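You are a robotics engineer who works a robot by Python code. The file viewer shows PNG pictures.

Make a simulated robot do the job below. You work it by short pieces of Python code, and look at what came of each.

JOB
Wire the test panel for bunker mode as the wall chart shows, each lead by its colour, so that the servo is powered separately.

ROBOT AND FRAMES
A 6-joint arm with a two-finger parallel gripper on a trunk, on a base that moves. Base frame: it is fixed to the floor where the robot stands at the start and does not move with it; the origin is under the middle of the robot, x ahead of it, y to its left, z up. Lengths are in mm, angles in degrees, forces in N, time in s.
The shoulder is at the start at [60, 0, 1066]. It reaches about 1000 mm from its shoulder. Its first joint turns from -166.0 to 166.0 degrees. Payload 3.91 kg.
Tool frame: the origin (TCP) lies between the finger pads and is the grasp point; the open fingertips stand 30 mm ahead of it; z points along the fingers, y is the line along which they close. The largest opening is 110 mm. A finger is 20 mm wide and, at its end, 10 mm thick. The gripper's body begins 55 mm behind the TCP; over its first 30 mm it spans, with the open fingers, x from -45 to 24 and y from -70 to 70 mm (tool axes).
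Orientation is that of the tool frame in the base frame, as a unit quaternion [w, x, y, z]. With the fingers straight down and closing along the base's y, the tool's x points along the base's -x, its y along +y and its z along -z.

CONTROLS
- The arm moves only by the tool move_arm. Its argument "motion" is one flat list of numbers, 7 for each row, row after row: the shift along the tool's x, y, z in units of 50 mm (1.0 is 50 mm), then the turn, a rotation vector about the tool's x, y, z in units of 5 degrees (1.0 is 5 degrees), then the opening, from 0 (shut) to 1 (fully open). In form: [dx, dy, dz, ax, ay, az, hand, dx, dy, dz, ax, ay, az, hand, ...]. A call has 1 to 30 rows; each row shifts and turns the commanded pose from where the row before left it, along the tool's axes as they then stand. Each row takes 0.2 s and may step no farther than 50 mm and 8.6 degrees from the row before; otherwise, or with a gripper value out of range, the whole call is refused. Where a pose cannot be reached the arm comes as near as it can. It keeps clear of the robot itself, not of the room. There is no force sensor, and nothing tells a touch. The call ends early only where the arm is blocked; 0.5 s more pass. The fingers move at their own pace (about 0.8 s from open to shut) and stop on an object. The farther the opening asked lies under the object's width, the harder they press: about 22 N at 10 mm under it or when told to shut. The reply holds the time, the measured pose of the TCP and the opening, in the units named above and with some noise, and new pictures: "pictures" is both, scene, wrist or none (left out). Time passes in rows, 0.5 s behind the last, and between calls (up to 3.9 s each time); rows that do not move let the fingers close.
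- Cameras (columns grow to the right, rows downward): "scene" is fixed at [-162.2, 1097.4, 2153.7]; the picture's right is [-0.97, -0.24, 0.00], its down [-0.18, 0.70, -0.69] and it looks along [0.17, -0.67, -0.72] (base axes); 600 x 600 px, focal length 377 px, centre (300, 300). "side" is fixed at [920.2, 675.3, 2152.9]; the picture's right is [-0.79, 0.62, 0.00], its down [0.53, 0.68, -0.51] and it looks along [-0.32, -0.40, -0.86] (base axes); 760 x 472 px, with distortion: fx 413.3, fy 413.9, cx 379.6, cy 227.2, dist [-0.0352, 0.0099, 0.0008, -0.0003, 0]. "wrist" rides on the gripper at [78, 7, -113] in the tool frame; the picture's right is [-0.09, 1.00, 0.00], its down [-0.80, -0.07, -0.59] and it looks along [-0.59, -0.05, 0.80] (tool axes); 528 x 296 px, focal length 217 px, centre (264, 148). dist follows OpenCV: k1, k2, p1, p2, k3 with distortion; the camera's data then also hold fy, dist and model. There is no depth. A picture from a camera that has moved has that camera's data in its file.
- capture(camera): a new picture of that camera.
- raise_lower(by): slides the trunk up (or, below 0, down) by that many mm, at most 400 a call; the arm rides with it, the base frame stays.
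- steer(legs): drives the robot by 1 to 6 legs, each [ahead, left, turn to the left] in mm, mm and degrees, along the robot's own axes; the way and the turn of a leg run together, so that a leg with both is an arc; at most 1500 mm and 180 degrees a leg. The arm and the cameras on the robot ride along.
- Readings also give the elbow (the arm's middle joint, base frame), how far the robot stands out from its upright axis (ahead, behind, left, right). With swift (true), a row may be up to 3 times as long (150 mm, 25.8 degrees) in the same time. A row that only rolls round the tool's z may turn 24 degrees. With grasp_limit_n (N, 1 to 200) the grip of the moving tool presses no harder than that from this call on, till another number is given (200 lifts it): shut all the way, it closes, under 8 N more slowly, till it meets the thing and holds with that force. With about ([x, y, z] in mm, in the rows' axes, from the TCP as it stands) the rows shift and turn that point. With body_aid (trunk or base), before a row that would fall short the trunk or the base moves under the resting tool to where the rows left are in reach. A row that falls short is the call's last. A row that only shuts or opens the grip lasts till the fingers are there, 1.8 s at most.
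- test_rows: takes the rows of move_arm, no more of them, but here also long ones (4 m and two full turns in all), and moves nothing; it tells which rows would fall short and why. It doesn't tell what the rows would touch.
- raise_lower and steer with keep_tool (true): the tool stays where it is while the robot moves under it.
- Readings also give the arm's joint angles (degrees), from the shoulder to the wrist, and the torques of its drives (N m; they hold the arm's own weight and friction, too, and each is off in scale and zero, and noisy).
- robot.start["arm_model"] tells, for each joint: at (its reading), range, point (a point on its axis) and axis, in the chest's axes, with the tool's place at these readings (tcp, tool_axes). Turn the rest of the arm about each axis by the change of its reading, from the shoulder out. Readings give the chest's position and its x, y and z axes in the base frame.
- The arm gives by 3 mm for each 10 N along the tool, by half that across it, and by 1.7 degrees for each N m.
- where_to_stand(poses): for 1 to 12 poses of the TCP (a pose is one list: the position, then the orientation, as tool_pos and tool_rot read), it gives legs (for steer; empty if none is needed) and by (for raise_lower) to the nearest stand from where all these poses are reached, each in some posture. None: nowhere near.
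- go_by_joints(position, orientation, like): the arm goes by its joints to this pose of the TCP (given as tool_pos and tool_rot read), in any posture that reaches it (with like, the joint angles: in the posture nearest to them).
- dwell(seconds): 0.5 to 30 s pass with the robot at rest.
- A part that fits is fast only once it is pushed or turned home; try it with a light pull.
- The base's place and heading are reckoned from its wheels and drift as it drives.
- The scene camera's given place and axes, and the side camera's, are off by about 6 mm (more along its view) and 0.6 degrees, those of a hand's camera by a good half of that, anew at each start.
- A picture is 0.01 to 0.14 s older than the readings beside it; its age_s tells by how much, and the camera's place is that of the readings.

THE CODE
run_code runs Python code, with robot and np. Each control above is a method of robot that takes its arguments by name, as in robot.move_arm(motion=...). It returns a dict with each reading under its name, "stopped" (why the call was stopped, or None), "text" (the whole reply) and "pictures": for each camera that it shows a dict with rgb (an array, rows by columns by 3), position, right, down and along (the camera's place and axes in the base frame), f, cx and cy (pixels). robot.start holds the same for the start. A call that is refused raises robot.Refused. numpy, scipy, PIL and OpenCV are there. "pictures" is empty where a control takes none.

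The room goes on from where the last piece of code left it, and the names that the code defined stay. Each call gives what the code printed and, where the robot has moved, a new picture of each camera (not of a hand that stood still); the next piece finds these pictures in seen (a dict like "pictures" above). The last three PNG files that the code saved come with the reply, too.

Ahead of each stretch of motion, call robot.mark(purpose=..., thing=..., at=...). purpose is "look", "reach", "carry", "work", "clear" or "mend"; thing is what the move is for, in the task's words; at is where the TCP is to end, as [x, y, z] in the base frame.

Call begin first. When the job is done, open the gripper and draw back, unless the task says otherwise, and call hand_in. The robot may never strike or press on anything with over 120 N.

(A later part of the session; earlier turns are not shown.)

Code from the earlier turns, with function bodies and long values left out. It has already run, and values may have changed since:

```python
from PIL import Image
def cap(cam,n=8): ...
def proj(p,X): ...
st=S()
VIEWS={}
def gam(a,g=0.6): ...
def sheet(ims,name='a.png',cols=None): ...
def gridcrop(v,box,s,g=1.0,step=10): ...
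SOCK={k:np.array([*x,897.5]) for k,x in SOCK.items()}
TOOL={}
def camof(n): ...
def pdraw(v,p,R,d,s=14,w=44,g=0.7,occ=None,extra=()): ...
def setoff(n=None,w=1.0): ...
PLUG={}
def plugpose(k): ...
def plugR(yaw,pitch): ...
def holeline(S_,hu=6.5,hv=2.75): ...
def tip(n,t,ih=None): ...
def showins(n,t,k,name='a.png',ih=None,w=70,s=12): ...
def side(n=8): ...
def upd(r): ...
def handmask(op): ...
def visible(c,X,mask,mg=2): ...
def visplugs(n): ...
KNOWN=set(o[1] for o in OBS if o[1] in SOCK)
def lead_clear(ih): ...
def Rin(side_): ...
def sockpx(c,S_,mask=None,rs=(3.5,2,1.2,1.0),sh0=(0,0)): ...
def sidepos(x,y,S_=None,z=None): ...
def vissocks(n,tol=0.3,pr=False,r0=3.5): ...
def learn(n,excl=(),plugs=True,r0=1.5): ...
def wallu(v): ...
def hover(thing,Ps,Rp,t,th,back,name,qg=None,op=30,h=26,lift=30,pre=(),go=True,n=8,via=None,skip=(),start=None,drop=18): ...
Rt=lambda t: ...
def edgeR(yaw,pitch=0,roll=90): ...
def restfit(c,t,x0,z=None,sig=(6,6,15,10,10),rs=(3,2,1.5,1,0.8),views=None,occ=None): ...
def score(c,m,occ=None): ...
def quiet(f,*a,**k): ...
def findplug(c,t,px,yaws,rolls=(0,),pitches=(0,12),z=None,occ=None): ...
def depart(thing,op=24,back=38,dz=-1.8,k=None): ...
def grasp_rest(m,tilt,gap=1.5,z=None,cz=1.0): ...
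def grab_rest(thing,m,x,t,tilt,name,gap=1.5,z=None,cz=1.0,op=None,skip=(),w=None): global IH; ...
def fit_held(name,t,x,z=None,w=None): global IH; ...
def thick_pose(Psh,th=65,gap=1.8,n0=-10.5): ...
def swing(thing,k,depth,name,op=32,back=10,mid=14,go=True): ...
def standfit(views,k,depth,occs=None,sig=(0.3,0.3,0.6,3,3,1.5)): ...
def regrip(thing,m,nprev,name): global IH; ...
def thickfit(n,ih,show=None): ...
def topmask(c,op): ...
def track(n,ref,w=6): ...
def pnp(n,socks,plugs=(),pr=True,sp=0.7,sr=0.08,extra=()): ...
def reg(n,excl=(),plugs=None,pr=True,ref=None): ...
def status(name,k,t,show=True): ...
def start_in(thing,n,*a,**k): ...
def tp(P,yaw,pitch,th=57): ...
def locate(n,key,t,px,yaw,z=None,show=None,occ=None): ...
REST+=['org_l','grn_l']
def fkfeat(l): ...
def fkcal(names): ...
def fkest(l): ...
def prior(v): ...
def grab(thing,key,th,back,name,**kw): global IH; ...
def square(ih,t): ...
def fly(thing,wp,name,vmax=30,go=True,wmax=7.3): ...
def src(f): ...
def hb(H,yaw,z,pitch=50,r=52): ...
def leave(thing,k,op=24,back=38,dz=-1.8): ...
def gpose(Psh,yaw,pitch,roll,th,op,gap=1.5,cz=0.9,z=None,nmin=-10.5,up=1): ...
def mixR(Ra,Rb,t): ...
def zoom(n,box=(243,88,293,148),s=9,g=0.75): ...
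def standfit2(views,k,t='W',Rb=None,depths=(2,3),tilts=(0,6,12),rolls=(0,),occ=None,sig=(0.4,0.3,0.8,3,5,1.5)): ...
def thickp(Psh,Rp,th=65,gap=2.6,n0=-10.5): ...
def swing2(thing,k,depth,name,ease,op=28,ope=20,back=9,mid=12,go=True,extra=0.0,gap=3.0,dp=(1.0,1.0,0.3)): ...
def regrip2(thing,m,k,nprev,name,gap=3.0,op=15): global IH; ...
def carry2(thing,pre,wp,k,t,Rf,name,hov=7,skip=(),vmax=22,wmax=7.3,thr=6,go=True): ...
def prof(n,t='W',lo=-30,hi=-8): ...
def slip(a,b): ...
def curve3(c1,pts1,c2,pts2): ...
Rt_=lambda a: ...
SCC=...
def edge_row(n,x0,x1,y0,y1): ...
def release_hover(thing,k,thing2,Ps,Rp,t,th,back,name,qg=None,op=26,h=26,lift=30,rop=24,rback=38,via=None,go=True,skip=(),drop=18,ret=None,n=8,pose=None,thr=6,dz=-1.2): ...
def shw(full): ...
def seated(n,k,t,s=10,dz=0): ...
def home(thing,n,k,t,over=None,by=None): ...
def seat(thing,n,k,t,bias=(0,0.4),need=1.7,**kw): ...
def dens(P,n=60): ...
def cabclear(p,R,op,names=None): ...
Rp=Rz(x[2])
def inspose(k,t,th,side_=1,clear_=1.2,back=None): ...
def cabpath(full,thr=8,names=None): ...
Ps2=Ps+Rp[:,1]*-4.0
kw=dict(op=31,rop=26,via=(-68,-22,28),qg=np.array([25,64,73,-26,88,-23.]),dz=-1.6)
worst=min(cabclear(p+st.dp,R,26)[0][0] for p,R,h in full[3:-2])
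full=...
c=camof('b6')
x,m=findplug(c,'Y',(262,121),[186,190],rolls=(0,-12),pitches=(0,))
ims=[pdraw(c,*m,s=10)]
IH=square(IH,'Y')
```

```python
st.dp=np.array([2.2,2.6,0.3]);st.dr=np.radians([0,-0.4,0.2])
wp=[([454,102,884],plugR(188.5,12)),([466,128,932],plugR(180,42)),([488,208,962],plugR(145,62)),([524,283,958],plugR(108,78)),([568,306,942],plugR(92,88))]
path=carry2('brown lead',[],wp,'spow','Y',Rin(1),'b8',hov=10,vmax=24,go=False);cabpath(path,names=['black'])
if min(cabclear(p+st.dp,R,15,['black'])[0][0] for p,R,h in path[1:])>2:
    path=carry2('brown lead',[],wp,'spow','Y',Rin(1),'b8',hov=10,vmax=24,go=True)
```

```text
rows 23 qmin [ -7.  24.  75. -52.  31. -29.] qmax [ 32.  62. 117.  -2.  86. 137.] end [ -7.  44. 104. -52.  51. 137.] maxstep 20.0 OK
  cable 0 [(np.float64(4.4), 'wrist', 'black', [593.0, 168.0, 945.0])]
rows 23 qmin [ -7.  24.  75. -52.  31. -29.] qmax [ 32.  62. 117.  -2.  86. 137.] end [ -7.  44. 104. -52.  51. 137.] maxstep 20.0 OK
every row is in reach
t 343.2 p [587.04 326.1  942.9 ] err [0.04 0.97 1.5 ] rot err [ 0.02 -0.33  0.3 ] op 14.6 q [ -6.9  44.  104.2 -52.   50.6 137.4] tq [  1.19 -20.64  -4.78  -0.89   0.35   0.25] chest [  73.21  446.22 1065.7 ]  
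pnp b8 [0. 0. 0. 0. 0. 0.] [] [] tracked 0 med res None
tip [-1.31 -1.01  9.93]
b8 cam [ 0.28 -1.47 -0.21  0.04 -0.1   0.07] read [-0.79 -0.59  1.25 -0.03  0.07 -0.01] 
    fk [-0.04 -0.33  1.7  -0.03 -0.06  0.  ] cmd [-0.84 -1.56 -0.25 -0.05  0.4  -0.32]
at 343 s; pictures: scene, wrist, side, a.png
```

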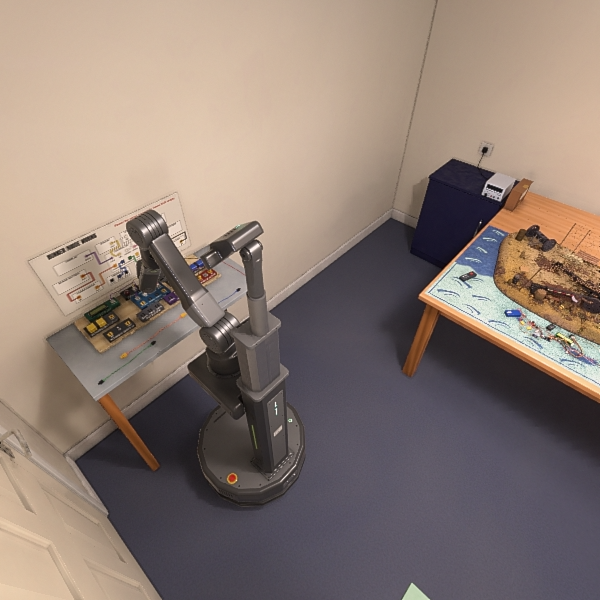

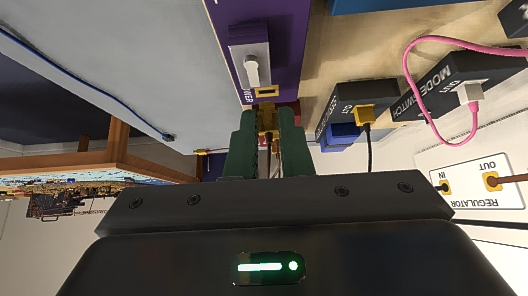

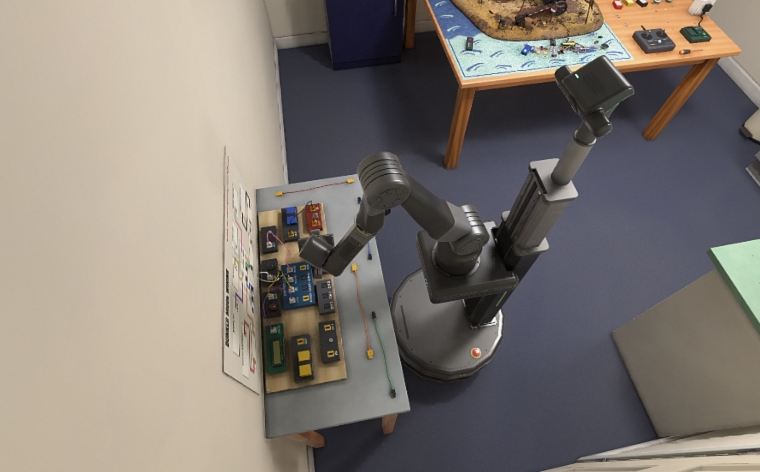

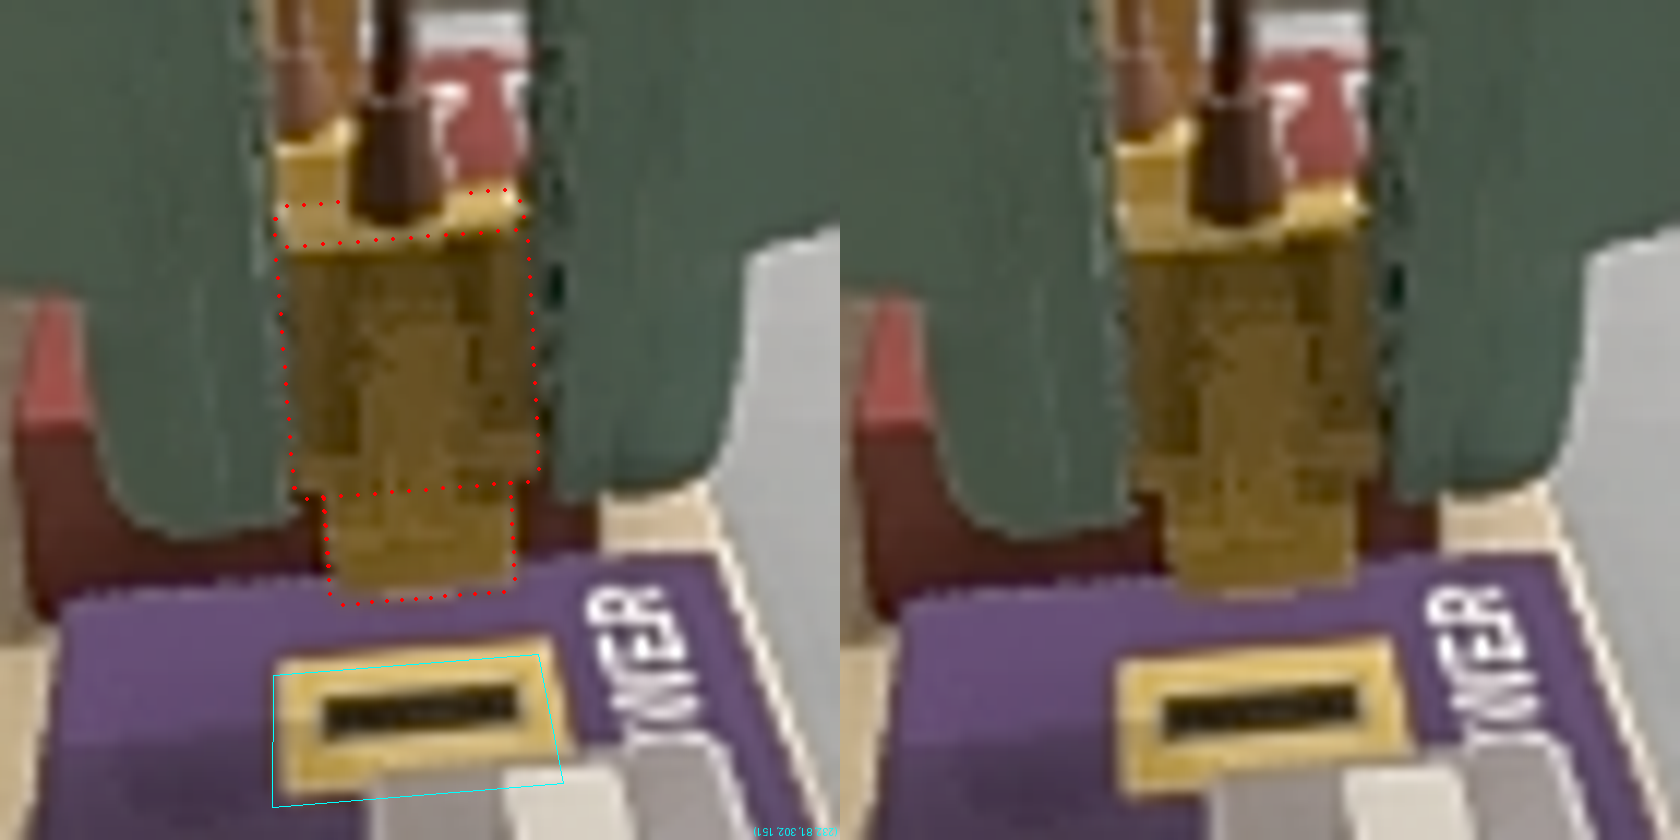

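```python
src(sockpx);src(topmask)
reg('b6r');c=camof('b8');m=handmask(VIEWS['b8']['log']['op']);m[80:100,250:286]=False
m2=m.copy();m2[60:89,240:273]=True
for k,mm in(('spow',m2),('sb',m),('mode',m)):
    f=sockpx(c,SOCK[k],mm,rs=(3,2,1.2,1.0));print(k,f,proj(c,SOCK[k]))
for r_ in('b6r','b5','p14','p12b'):
    tr=track('b8',r_);print(r_,len(tr),[(X.round()[:2].tolist(),(px-proj(c,X)[0]).round(1).tolist()) for X,px in tr])
Image.fromarray(gam(VIEWS['b8']['rgb'],0.8)).crop((200,0,528,160)).resize((1640,800),Image.BICUBIC).save('a.png')
```

```text
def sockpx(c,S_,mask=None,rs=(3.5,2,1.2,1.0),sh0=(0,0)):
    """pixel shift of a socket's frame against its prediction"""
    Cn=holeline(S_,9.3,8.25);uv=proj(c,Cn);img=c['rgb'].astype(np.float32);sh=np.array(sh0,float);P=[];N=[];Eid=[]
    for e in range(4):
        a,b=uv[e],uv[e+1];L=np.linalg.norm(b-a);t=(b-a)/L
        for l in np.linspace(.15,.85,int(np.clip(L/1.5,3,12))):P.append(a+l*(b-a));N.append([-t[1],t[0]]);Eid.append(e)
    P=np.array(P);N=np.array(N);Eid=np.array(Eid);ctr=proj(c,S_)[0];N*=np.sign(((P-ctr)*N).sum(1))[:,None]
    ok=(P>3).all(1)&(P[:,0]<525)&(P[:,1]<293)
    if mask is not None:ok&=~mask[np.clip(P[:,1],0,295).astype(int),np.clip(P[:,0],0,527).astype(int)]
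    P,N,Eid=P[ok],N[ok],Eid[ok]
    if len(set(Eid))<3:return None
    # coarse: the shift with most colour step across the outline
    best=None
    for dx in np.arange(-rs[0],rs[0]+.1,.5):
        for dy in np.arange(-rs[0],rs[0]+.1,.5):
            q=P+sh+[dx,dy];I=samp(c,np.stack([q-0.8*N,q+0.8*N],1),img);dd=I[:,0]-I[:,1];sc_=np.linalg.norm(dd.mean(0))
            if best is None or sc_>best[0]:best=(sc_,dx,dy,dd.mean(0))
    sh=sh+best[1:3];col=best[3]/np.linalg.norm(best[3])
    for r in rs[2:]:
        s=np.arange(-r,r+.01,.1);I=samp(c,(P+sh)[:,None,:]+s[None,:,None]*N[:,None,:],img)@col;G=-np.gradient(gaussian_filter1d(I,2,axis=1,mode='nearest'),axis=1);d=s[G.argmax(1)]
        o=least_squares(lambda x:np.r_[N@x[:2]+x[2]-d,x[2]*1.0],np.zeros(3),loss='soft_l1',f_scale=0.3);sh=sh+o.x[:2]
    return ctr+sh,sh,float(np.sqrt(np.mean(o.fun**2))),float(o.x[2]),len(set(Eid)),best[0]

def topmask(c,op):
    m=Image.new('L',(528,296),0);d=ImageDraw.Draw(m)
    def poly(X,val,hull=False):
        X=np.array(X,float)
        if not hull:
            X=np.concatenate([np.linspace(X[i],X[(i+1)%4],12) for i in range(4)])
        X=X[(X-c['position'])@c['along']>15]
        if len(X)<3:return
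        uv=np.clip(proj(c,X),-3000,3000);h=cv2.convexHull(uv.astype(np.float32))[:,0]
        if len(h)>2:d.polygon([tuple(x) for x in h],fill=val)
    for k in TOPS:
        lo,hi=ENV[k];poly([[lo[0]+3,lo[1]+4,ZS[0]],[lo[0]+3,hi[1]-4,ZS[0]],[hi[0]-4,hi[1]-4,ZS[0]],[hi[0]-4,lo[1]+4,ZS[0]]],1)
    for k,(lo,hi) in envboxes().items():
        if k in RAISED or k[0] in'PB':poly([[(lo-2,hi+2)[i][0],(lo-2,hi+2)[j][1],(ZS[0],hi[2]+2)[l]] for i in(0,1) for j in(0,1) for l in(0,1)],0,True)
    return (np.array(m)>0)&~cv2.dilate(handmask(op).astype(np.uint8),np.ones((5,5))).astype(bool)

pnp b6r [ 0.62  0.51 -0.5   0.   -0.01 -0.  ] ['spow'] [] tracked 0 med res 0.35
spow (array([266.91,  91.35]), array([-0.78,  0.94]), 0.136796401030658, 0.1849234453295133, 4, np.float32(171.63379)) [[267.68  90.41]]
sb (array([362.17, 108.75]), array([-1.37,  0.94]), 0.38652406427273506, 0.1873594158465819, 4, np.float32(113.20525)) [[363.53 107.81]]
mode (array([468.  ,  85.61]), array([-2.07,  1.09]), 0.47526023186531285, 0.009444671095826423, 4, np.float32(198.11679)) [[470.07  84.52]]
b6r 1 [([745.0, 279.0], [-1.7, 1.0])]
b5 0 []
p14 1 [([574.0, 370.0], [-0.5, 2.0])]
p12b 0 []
at 343 s; pictures: a.png
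```

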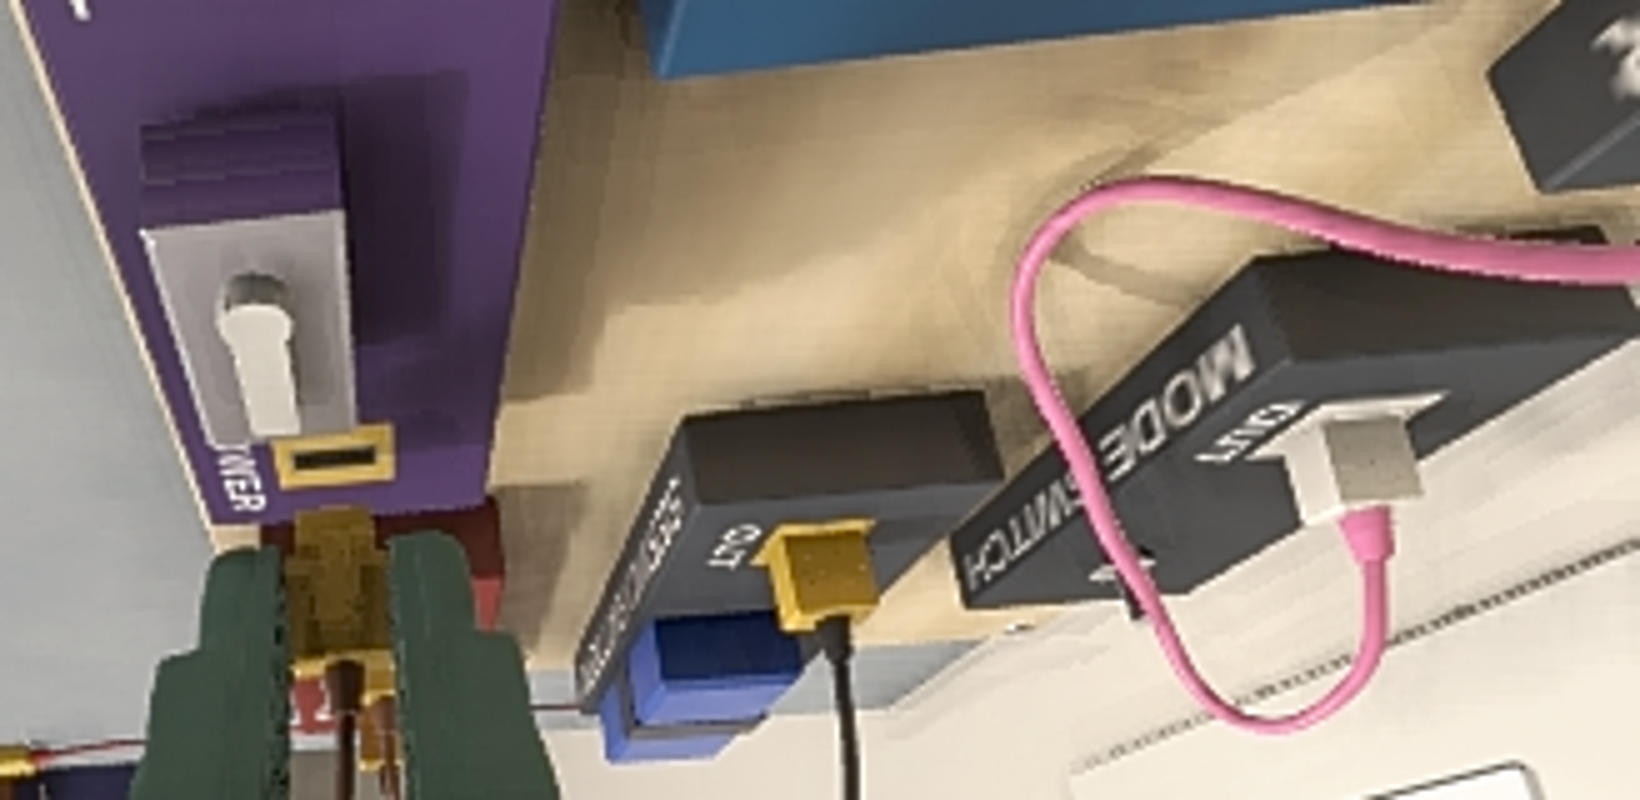

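```python
pnp('b8',{'spow':np.array([266.91,91.35]),'sb':np.array([362.17,108.75]),'mode':np.array([468.,85.61])},extra=track('b8','b6r'));print(tip('b8','Y')-SOCK['spow'])
c=camof('b8')
for k in('sb','mode'):print(proj(c,holeline(SOCK[k],9.3,8.25))[:4].round(1).tolist())
hs,hm=holeline(SOCK['sb'],9.3,8.25)[:4],holeline(SOCK['mode'],9.3,8.25)[:4]
ex=[]
for Xs,pts in((hs,[(356.2,105),(374.8,103.8),(350.2,112.4)]),(hm,[(489,79),(464.4,81),(448.6,91.4)])):
    for q in pts:i=np.linalg.norm(proj(c,Xs)-q,axis=1).argmin();ex.append((Xs[i],np.array(q)))
T1=TOOL['b8'];pnp('b8',{'spow':np.array([266.91,91.35])},extra=ex);print(tip('b8','Y')-SOCK['spow'])
TOOL['b8']=((T1[0]+TOOL['b8'][0])/2,T1[1]);print(tip('b8','Y')-SOCK['spow'],TOOL['b8'][0]-st.p);showins('b8','Y','spow')
```

```text
pnp b8 [ 0.75  0.98 -0.24  0.01  0.    0.04] ['spow', 'sb', 'mode'] [] tracked 1 med res 0.33
[-0.54 -0.03  9.69]
[[375.5, 104.0], [368.6, 111.4], [350.3, 112.8], [355.7, 105.5]]
[[488.7, 79.0], [471.3, 89.8], [449.3, 91.6], [464.7, 81.0]]
pnp b8 [ 0.72  1.11 -0.03 -0.    0.    0.03] ['spow'] [] tracked 6 med res 0.61
[-0.58  0.09  9.91]
[-0.56  0.04  9.8 ] [1.58 2.6  0.12]
at 343 s; pictures: a.png
```

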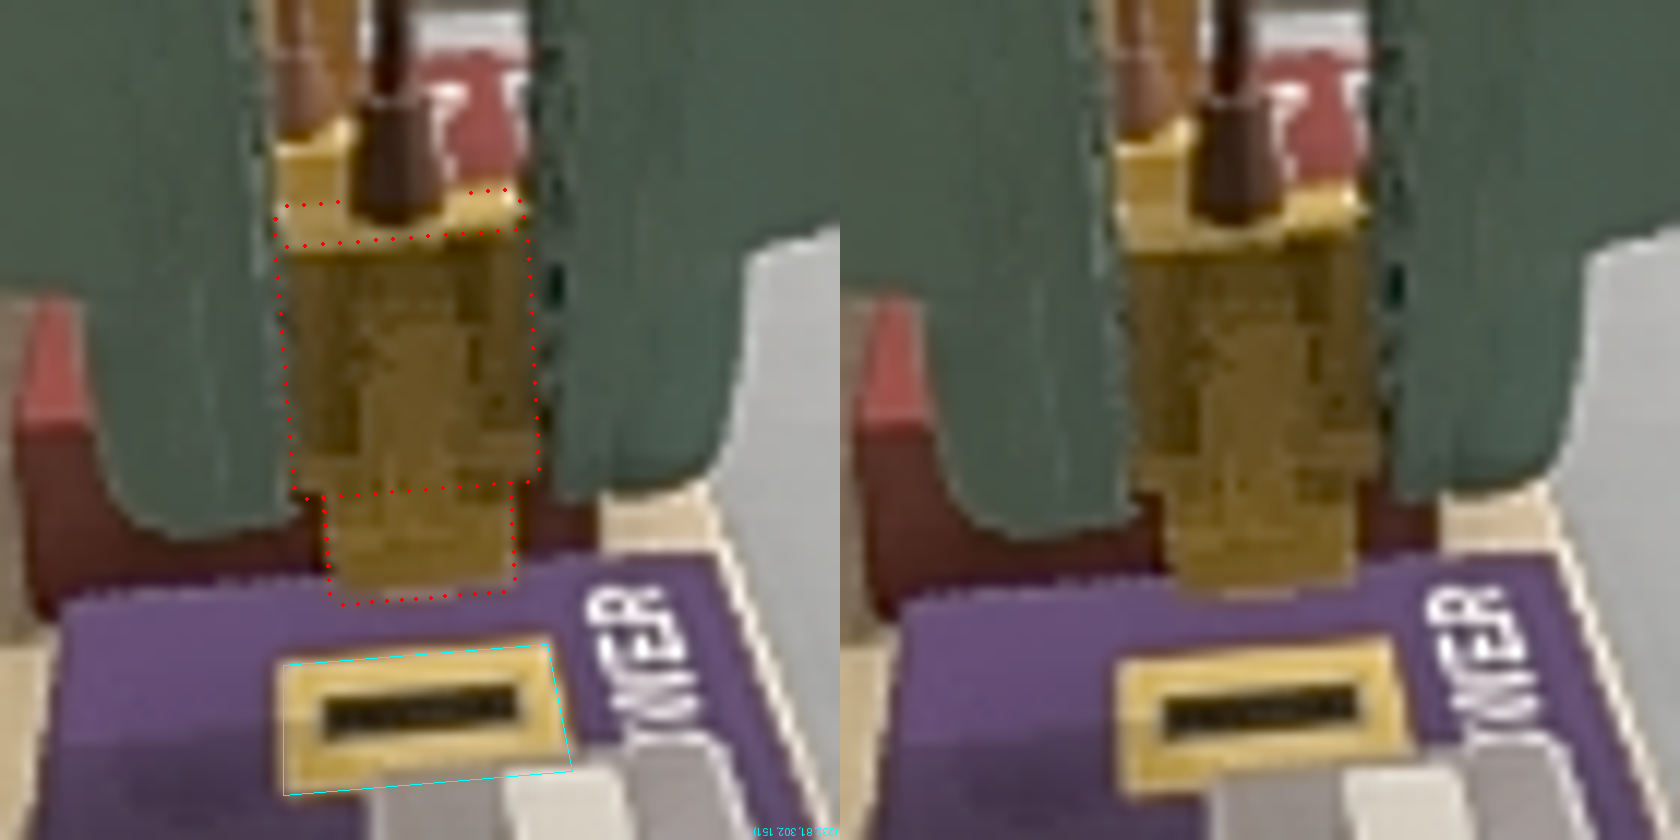

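```python
EXTRA=['sb','mode']
def reg(n,excl=(),plugs=None,pr=True,ref=None):
    TOOL[n]=prior(VIEWS[n]);g=[k for k in (visplugs(n) if plugs is None else plugs) if k not in excl]
    def more(r0):
        c=camof(n);m=handmask(VIEWS[n]['log']['op']);o={}
        for k in EXTRA:
            if (SOCK[k]-c['position'])@c['along']<30 or not visible(c,SOCK[k],m):continue
            f=sockpx(c,SOCK[k],m,rs=(r0,2,1.2,1.0))
            if f is not None and f[2]<0.55 and abs(f[3])<0.45 and f[5]>40:o[k]=f[0]
        return o
    s_={k:x[1] for k,x in vissocks(n).items() if k in KNOWN and k not in excl};pnp(n,{**more(3),**s_},g,False,extra=track(n,ref) if ref else ())
    s_={k:x[1] for k,x in vissocks(n,r0=1.0).items() if k in KNOWN and k not in excl}
    return pnp(n,{**more(1),**s_},g,pr,extra=track(n,ref) if ref else ())
def seat(thing,n,k,t,bias=(0.15,-0.45),need=1.7,**kw):
    p,R=TOOL[n];st.free=(p-st.p)[2]
    e=start_in(thing,n,k,t,n+'a',bias,depth=3.8);s_=slip(n,n+'a');print('plug in hand',s_)
    if abs(s_[0])>1.0:print('SLIPPED?');return False
    if e[2]>-need:print('NOT IN');return False
    return home(thing,n,k,t,**kw)
print(seat('brown lead','b8','spow','Y'))
```

```text
t 344.4 p [588.94 325.29 930.5 ] err [1.23 0.65 2.7 ] rot err [-0.13 -0.37  0.32] op 14.6 q [ -6.7  45.5 104.4 -53.4  49.5 139.1] tq [  1.5  -19.37  -4.14  -0.54   0.17   0.27] chest [  72.98  446.44 1065.8 ]  
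pnp b8a [ 0.62  0.61 -0.83 -0.02 -0.05 -0.03] ['sb', 'mode'] [] tracked 1 med res 0.5
tip [ 0.4  -1.07 -2.57] lag [1.78 2.08 1.29]
plug in hand (0.0, np.float64(0.91), np.float64(0.91))
t 345.7 p [589.91 325.81 923.2 ] err [2.22 1.67 7.29] rot err [-0.63 -0.48  0.32] op 14.6 q [ -6.7  46.7 104.5 -54.8  49.1 141. ] tq [  0.3  -13.85  -2.14   0.62  -1.39   0.27] chest [  73.06  446.71 1065.8 ]  
pnp b8b [ 0.15  0.2  -0.28  0.    0.01  0.01] ['sb', 'mode'] [] tracked 1 med res 0.07
tip [ 0.69 -1.51 -9.79] lag [2.01 2.47 5.76]
plug in hand (0.0, np.float64(0.94), np.float64(0.94))
t 346.3 p [590.01 325.41 923.5 ] err [2.3  0.77 0.15] rot err [ 0.19 -0.26  0.38] op 14.6 q [ -6.6  46.3 104.4 -53.9  48.9 139.8] tq [  1.54 -23.37  -5.03  -1.33   0.89   0.24] chest [  73.53  446.05 1065.7 ]  
pnp b8c [ 0.03 -0.1  -0.76  0.01  0.02 -0.  ] ['sb', 'mode'] [] tracked 0 med res 0.48
tip [ 0.42 -1.41 -9.62] lag [ 1.88  1.6  -1.22]
panel (array([-0.38, -1.25]), 0.99) plug (array([0.12, 0.25]), 0.94)
HOME
True
at 346 s; pictures: scene, wrist, side, a.png
```

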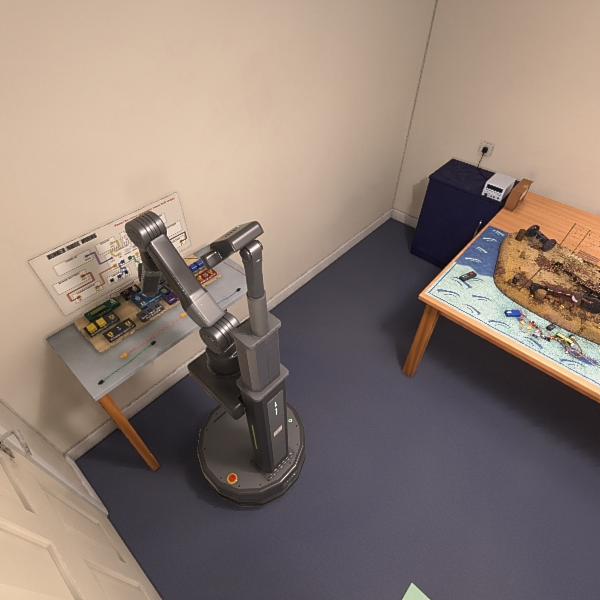

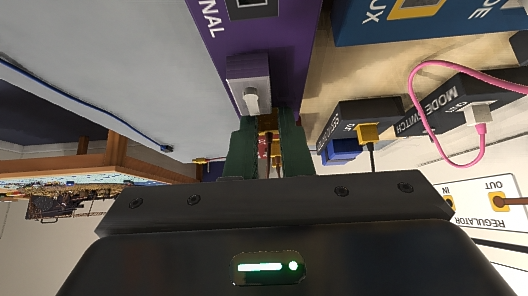

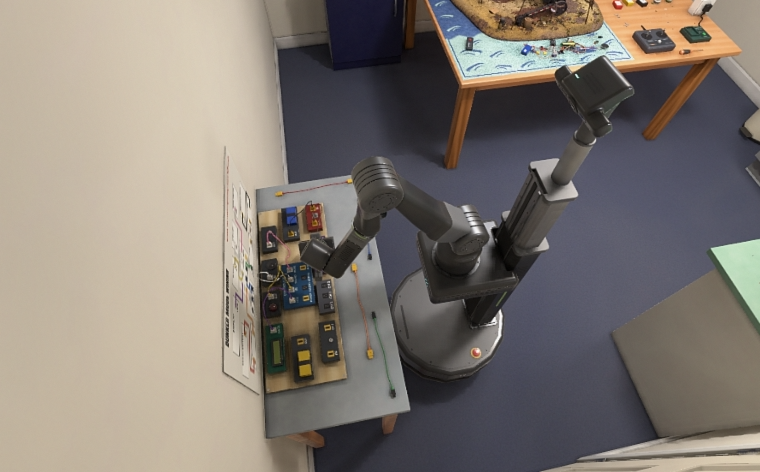

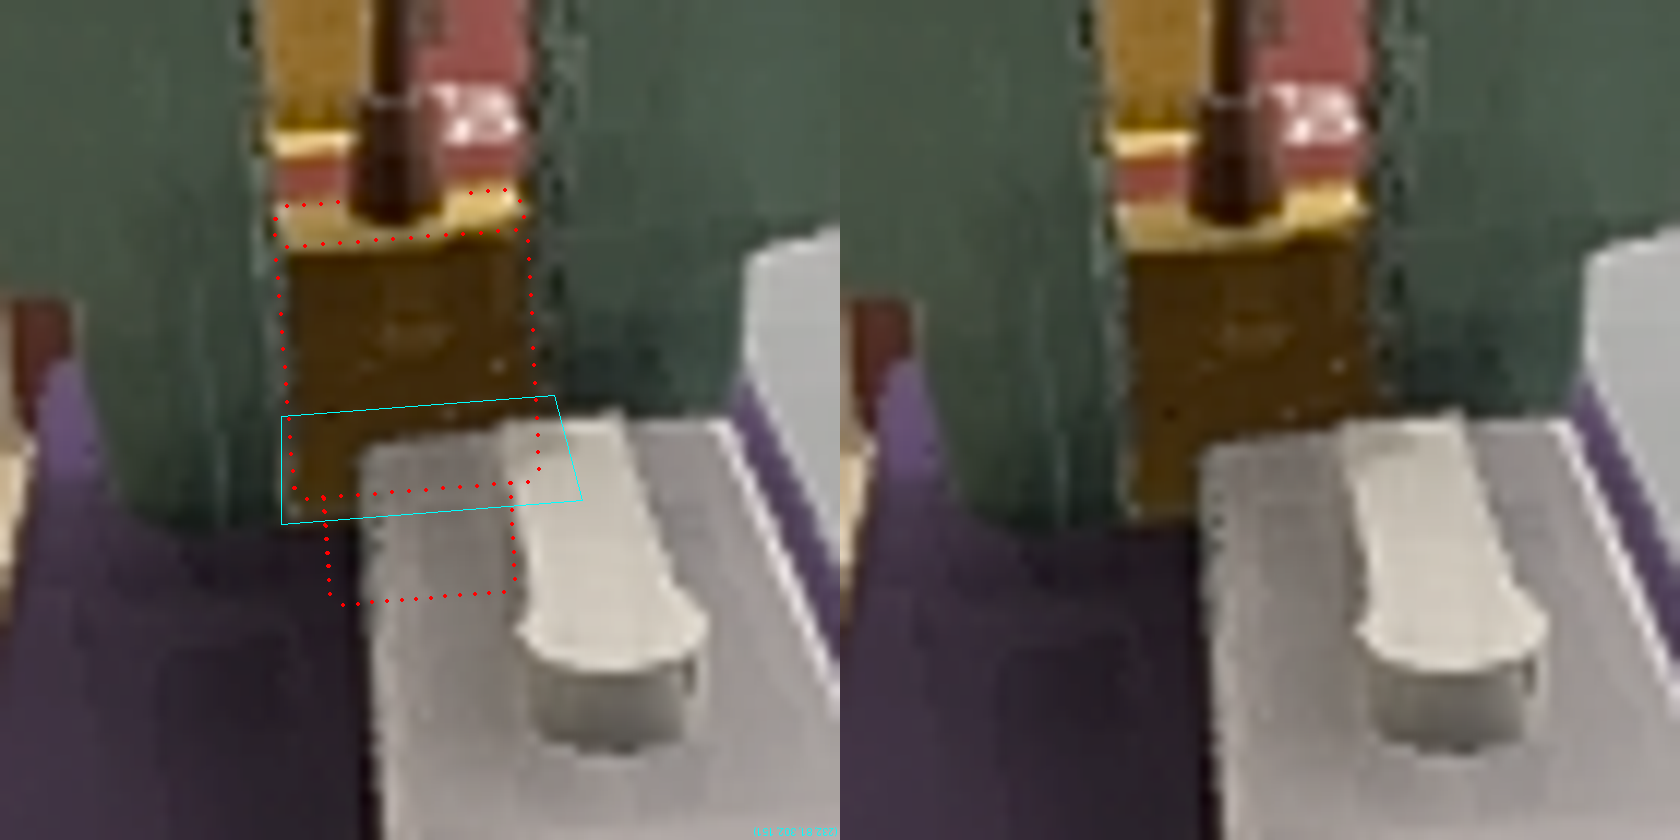

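```python
EXTRA=[]
st.dp=np.array([0.3,0.3,0.5]);st.dr=np.radians([-0.1,-0.35,0.3])
Ps,Rp,d=plugpose('grn_l')
kw=dict(op=25,rop=26,rback=44,via=(-35,0,35),dz=-1.6)
full=release_hover('brown lead','spow','green lead',Ps,Rp,'K',55,13,'g1',go=False,**kw);shw(full)
```

```text
postures [array([-32.,  47., 102.,  93.,  47.,  39.]), array([ -37.,   50.,  120.,  -64.,  -50., -169.])] grasp clearance [(0.8, 'fing', 'table'), (20.9, 'motor', 'table'), (43.8, 'body', 'table'), (52.0, 'wrist', 'table')]
rows 18 qmin [-33.  33.  97. -54.  46.  39.] qmax [ -6.  47. 104.  93.  67. 140.] end [-32.  47. 102.  93.  47.  39.] maxstep 15.0 OK
  near (0, [(1.8, 'fing', 'srv'), (5.6, 'fing', 'srvb')])
  near (1, [(1.8, 'fing', 'srv'), (5.7, 'fing', 'srvb')])
  near (2, [(5.2, 'fing', 'srvb')])
[588. 325. 922.] [-0.02 -0.61 -0.79] [ 0.01  0.79 -0.61] 0
[588. 325. 922.] [-0.02 -0.61 -0.79] [ 0.01  0.79 -0.61] 26
[588. 337. 937.] [-0.02 -0.61 -0.79] [ 0.01  0.79 -0.61] 26
[588. 352. 956.] [-0.02 -0.61 -0.79] [ 0.01  0.79 -0.61] 26
[576. 372. 961.] [-0.06 -0.56 -0.83] [-0.01  0.83 -0.56] 26
[556. 405. 968.] [-0.14 -0.46 -0.88] [-0.04  0.89 -0.46] 26
[538. 439. 973.] [-0.2  -0.34 -0.92] [-0.06  0.94 -0.34] 26
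[521. 472. 976.] [-0.26 -0.22 -0.94] [-0.08  0.97 -0.21] 26
[505. 507. 979.] [-0.3  -0.09 -0.95] [-0.08  0.99 -0.07] 26
[491. 542. 979.] [-0.32  0.04 -0.95] [-0.07  1.    0.07] 26
[478. 577. 978.] [-0.34  0.18 -0.92] [-0.06  0.98  0.21] 26
[466. 613. 975.] [-0.33  0.31 -0.89] [-0.05  0.94  0.34] 25
[457. 650. 970.] [-0.31  0.44 -0.84] [-0.03  0.88  0.47] 25
[448. 689. 963.] [-0.27  0.56 -0.78] [-0.02  0.81  0.58] 25
[442. 728. 954.] [-0.21  0.66 -0.72] [-0.02  0.73  0.68] 25
[438. 773. 943.] [-0.13  0.75 -0.64] [-0.02  0.65  0.76] 25
[436. 807. 930.] [-0.06  0.82 -0.58] [-0.03  0.58  0.82] 25
[435. 807. 911.] [-0.05  0.82 -0.57] [-0.03  0.57  0.82] 25
at 346 s; pictures: none, as the robot has not moved
```

```python
full=release_hover('brown lead','spow','green lead',Ps,Rp,'K',55,13,'g1',go=True,**kw)
Image.fromarray(gam(VIEWS['g1r']['rgb'],0.8)).resize((1584,888),Image.BICUBIC).rotate(180).save('a.png')
c=camof('g1');print(proj(c,np.array([Ps+[0,0,3]])))
sd=side(10);sc=dict(SCC,rgb=cap('scene',10)['rgb'])
sheet([gridcrop(sd,(270,185,365,290),8,0.8),gridcrop(sc,(140,225,245,330),8,0.8)],'b.png')
```

```text
postures [array([-32.,  47., 102.,  93.,  47.,  39.]), array([ -37.,   50.,  120.,  -64.,  -50., -169.])] grasp clearance [(0.8, 'fing', 'table'), (20.9, 'motor', 'table'), (43.8, 'body', 'table'), (52.0, 'wrist', 'table')]
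rows 18 qmin [-33.  33.  97. -54.  46.  39.] qmax [ -6.  47. 104.  93.  67. 140.] end [-32.  47. 102.  93.  47.  39.] maxstep 15.0 OK
  near (0, [(1.8, 'fing', 'srv'), (5.6, 'fing', 'srvb')])
  near (1, [(1.8, 'fing', 'srv'), (5.7, 'fing', 'srvb')])
  near (2, [(5.2, 'fing', 'srvb')])
every row is in reach 18
t 348.1 p [588.45 352.3  958.6 ] err [0.02 0.66 2.12] rot err [ 0.07 -0.74  0.38] op 25.7 q [-10.6  42.3 103.4 -48.8  53.6 137. ] tq [  1.23 -20.23  -5.24  -0.69   0.5    0.19] chest [  73.39  446.09 1066.1 ]  
t 352.0 p [434.72 808.04 909.1 ] err [-0.78  1.12 -2.17] rot err [-0.44 -0.56  0.06] op 25.7 q [-32.5  46.8 102.1  92.7  46.1  39. ] tq [  1.21 -21.08  -3.3    0.23   0.78   0.22] chest [  73.18  447.34 1065.3 ]  
pnp g1 [ 0.01  0.2   0.11  0.   -0.    0.  ] [] ['grn_l'] tracked 0 med res 0.16
[[268.45 124.8 ]]
at 352 s; pictures: scene, wrist, side, a.png, b.png
```

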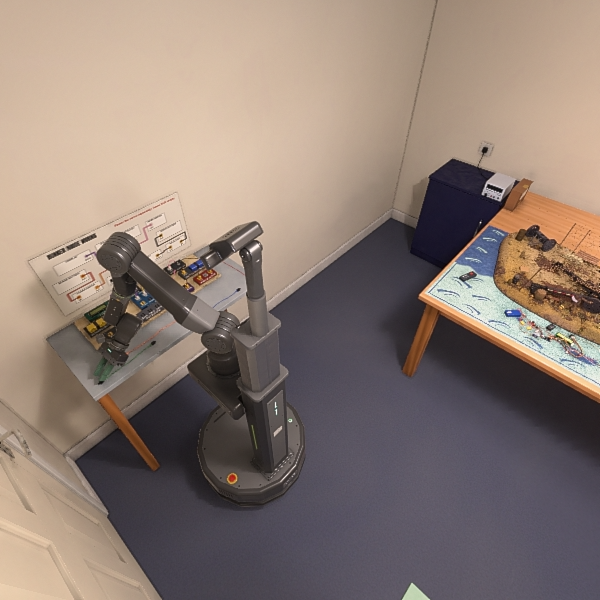

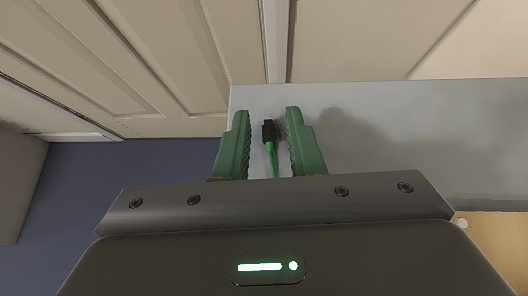

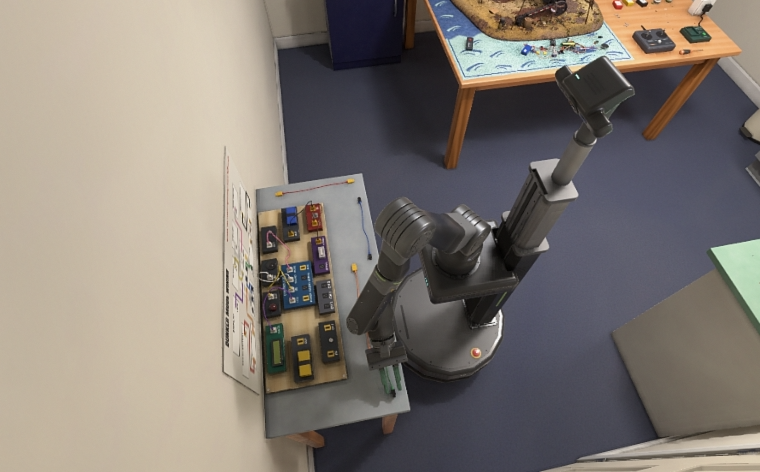

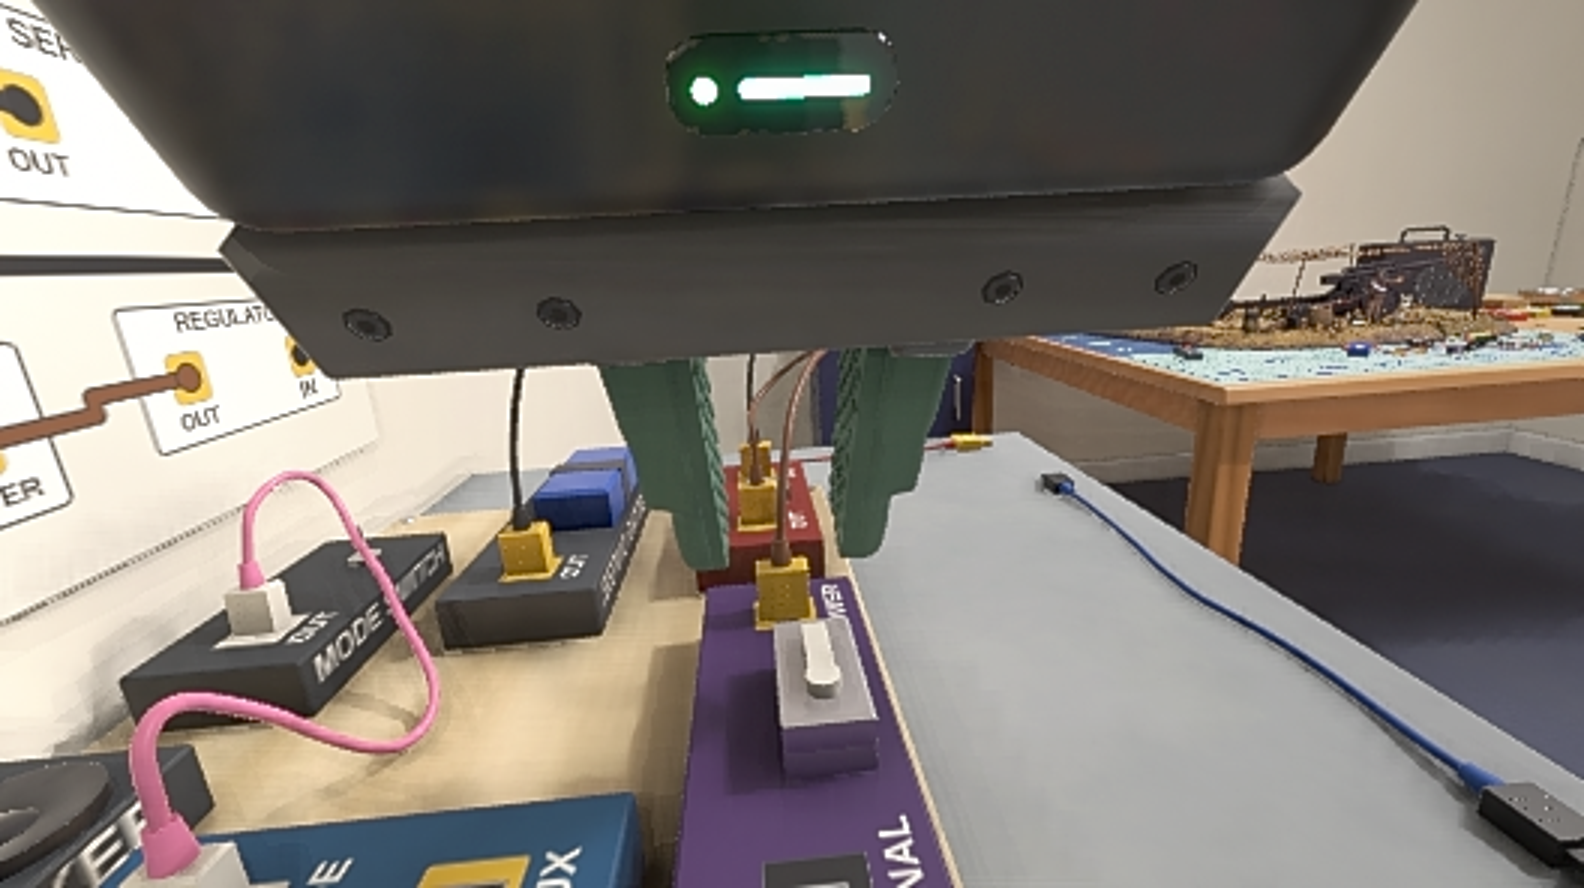

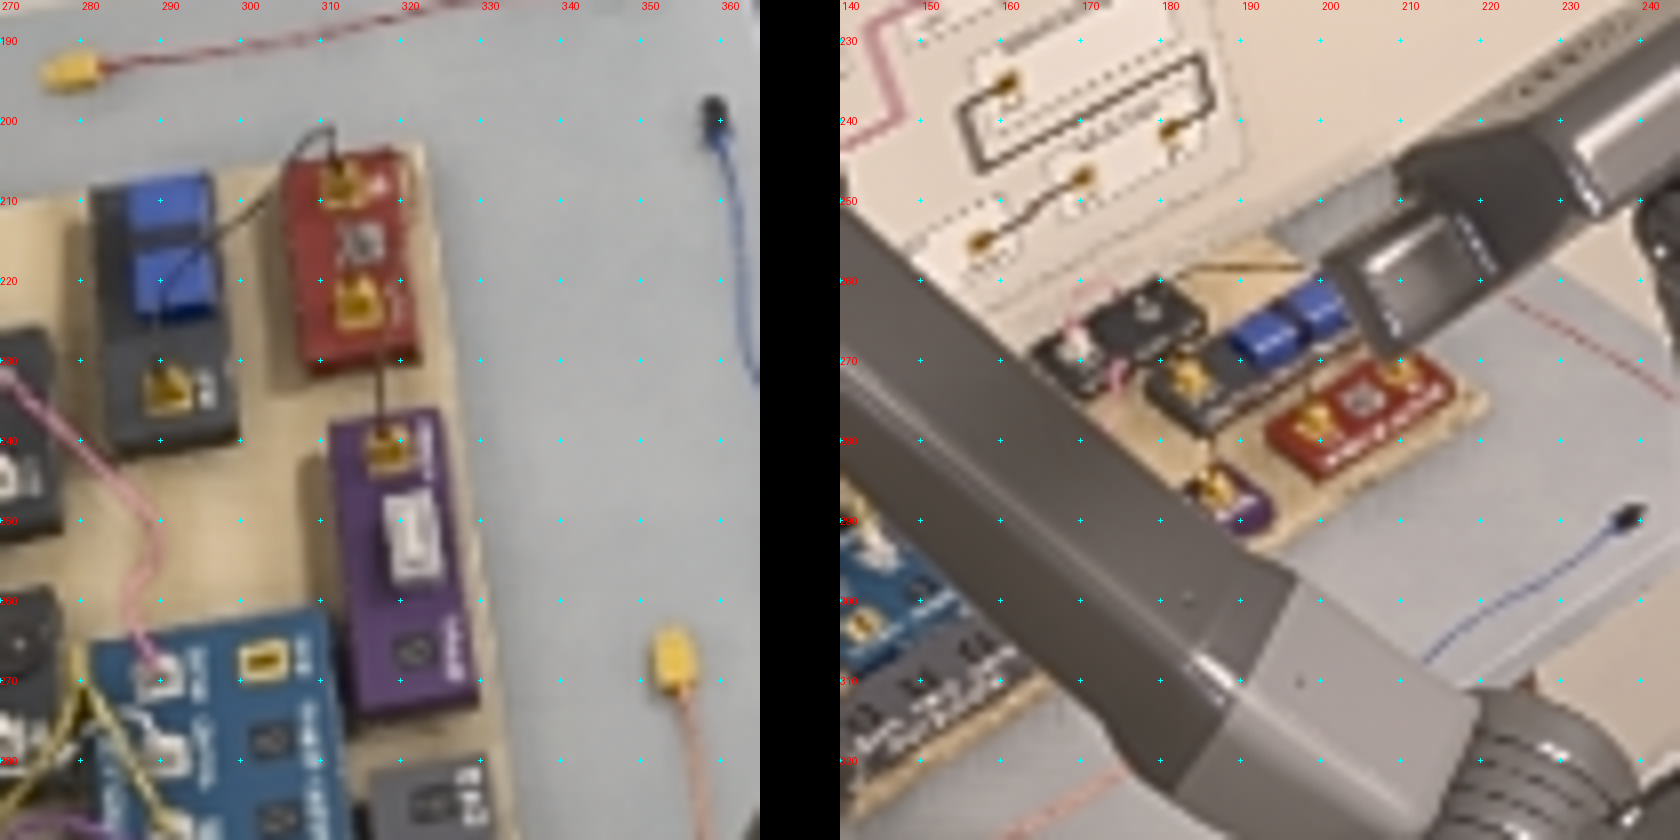

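```python
ims=[];x=locate('g1','grn_l','K',(268.5,130),93.6,show=ims);sheet(ims,'b.png')
setoff('g1');st.dp[2]+=0.5;REST.remove('grn_r');grab('green lead','grn_l',55,13,'g2',clear_=1.2);IH=square(IH,'K');print(lead_clear(IH))
```

```text
grn_l 0.46 [433.8  838.92  93.07]
offset [ 0.52  0.47 -0.91] [-0.32 -0.47 -0.01]
grasp clearance [(1.3, 'fing', 'table'), (21.4, 'motor', 'table'), (44.3, 'body', 'table'), (52.5, 'wrist', 'table')]
rows 5 qmin [-32.  48. 102.  94.  47.  34.] qmax [-32.  51. 102.  96.  47.  38.] end [-32.  51. 102.  96.  47.  34.] maxstep 2.0 OK
t 353.7 p [434.79 807.28 886.2 ] err [-0.2   0.62 -0.49] rot err [-0.04 -0.44  0.31] op 10.9 q [-31.8  50.9 101.7  95.8  47.2  33.7] tq [  1.   -21.63  -2.9    0.28   0.65   0.27] chest [  73.27  447.39 1065.3 ]  
true-target [-0.01 -0.49 -0.1 ]
pnp g2 [0. 0. 0. 0. 0. 0.] [] [] tracked 0 med res None
corner [434.37 825.57   1.19] [-0.01 -0.49 -0.1 ]
0.54 [433.57 839.46  90.66] [ 0.11  0.02 39.92] [-124.75    2.25 -178.43] finger over shoulder 2.523132296993661
fit [ 0.2  -0.   -0.16  0.76 -0.04] +- [0.24 0.07 0.36 1.14 0.46] n [69] rms 0.69
2.5215437934719804
at 354 s; pictures: scene, wrist, side, b.png, a.png
```

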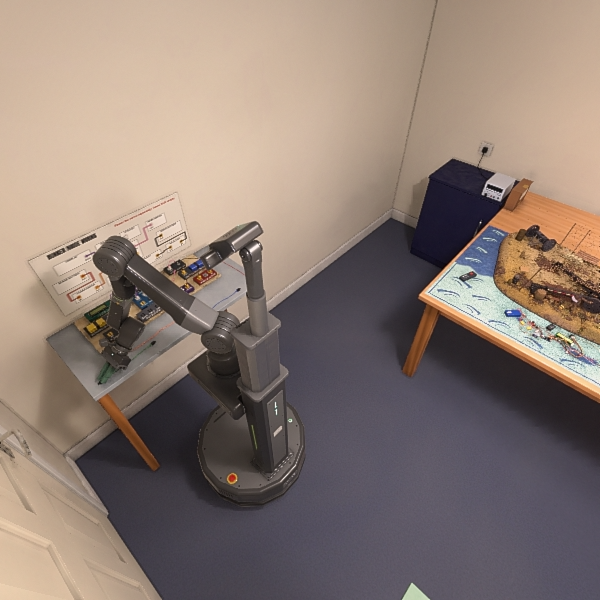

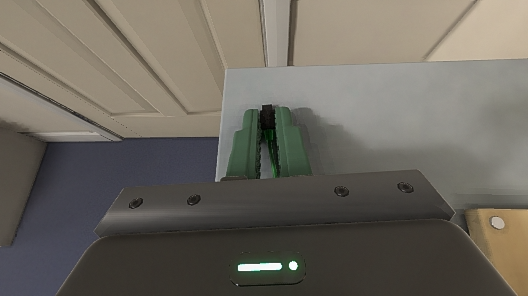

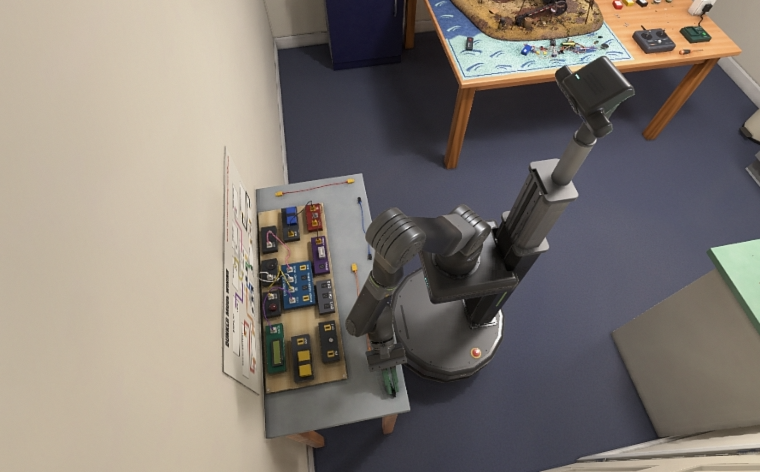

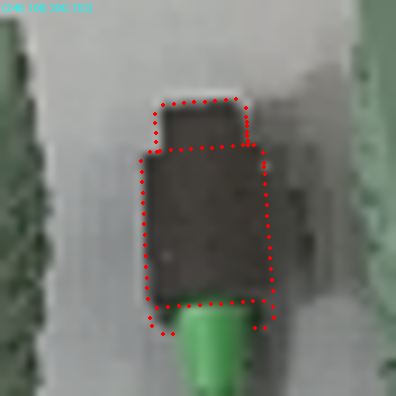

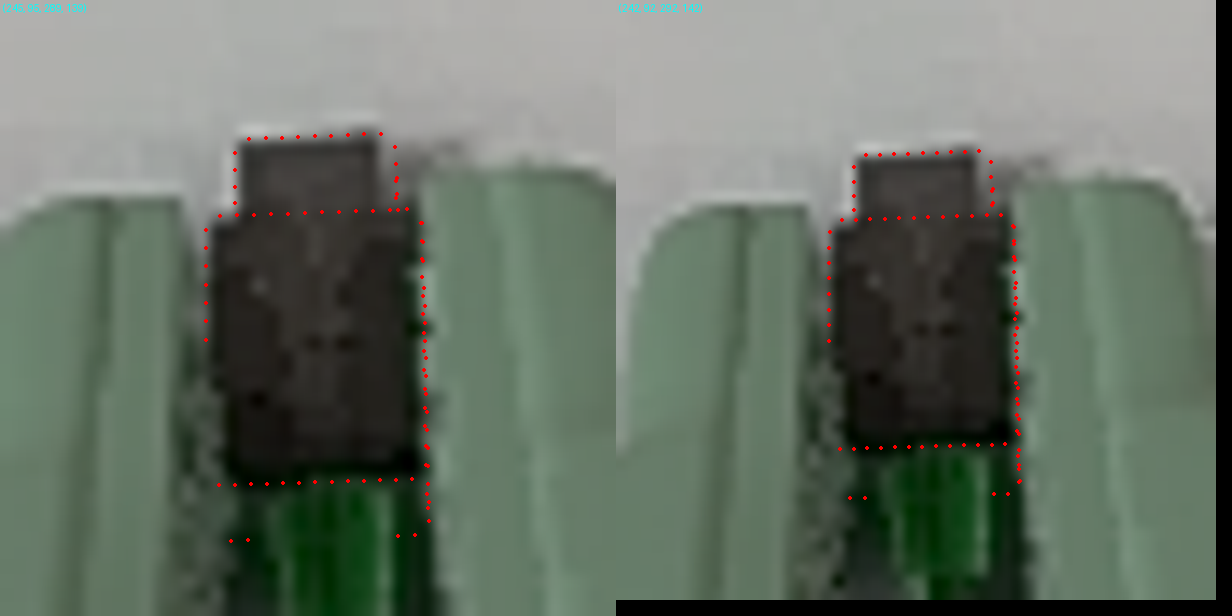

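```python
wp=[([434,833,888],plugR(93,8)),([437,778,958],plugR(93,27)),([442,708,1013],plugR(93,42)),([446,648,1055],plugR(93,50)),hb((458,545),92,1088,r=52),hb((492,400),90,1088,r=52),hb((508,295),90,1078,r=52),hb((510,264),90,1070,r=52)]
path=fly('green lead',wp,'g3',vmax=29)
```

```text
rows 22 qmin [-44.   9.  92.   5.  35.  44.] qmax [ 12.  46. 102.  89.  72. 124.] end [12. 18. 92.  6. 72. 75.] maxstep 18.0 OK
every row is in reach
t 359.1 p [ 508.58  312.73 1110.6 ] err [-0.74  0.98  0.45] rot err [-0.06 -0.62  0.46] op 10.9 q [11.9 17.4 92.6  5.8 71.2 74.7] tq [  0.92 -14.59  -8.49  -0.86  -0.14   0.29] chest [  73.99  445.39 1066.1 ]
at 360 s; pictures: scene, wrist, side
```

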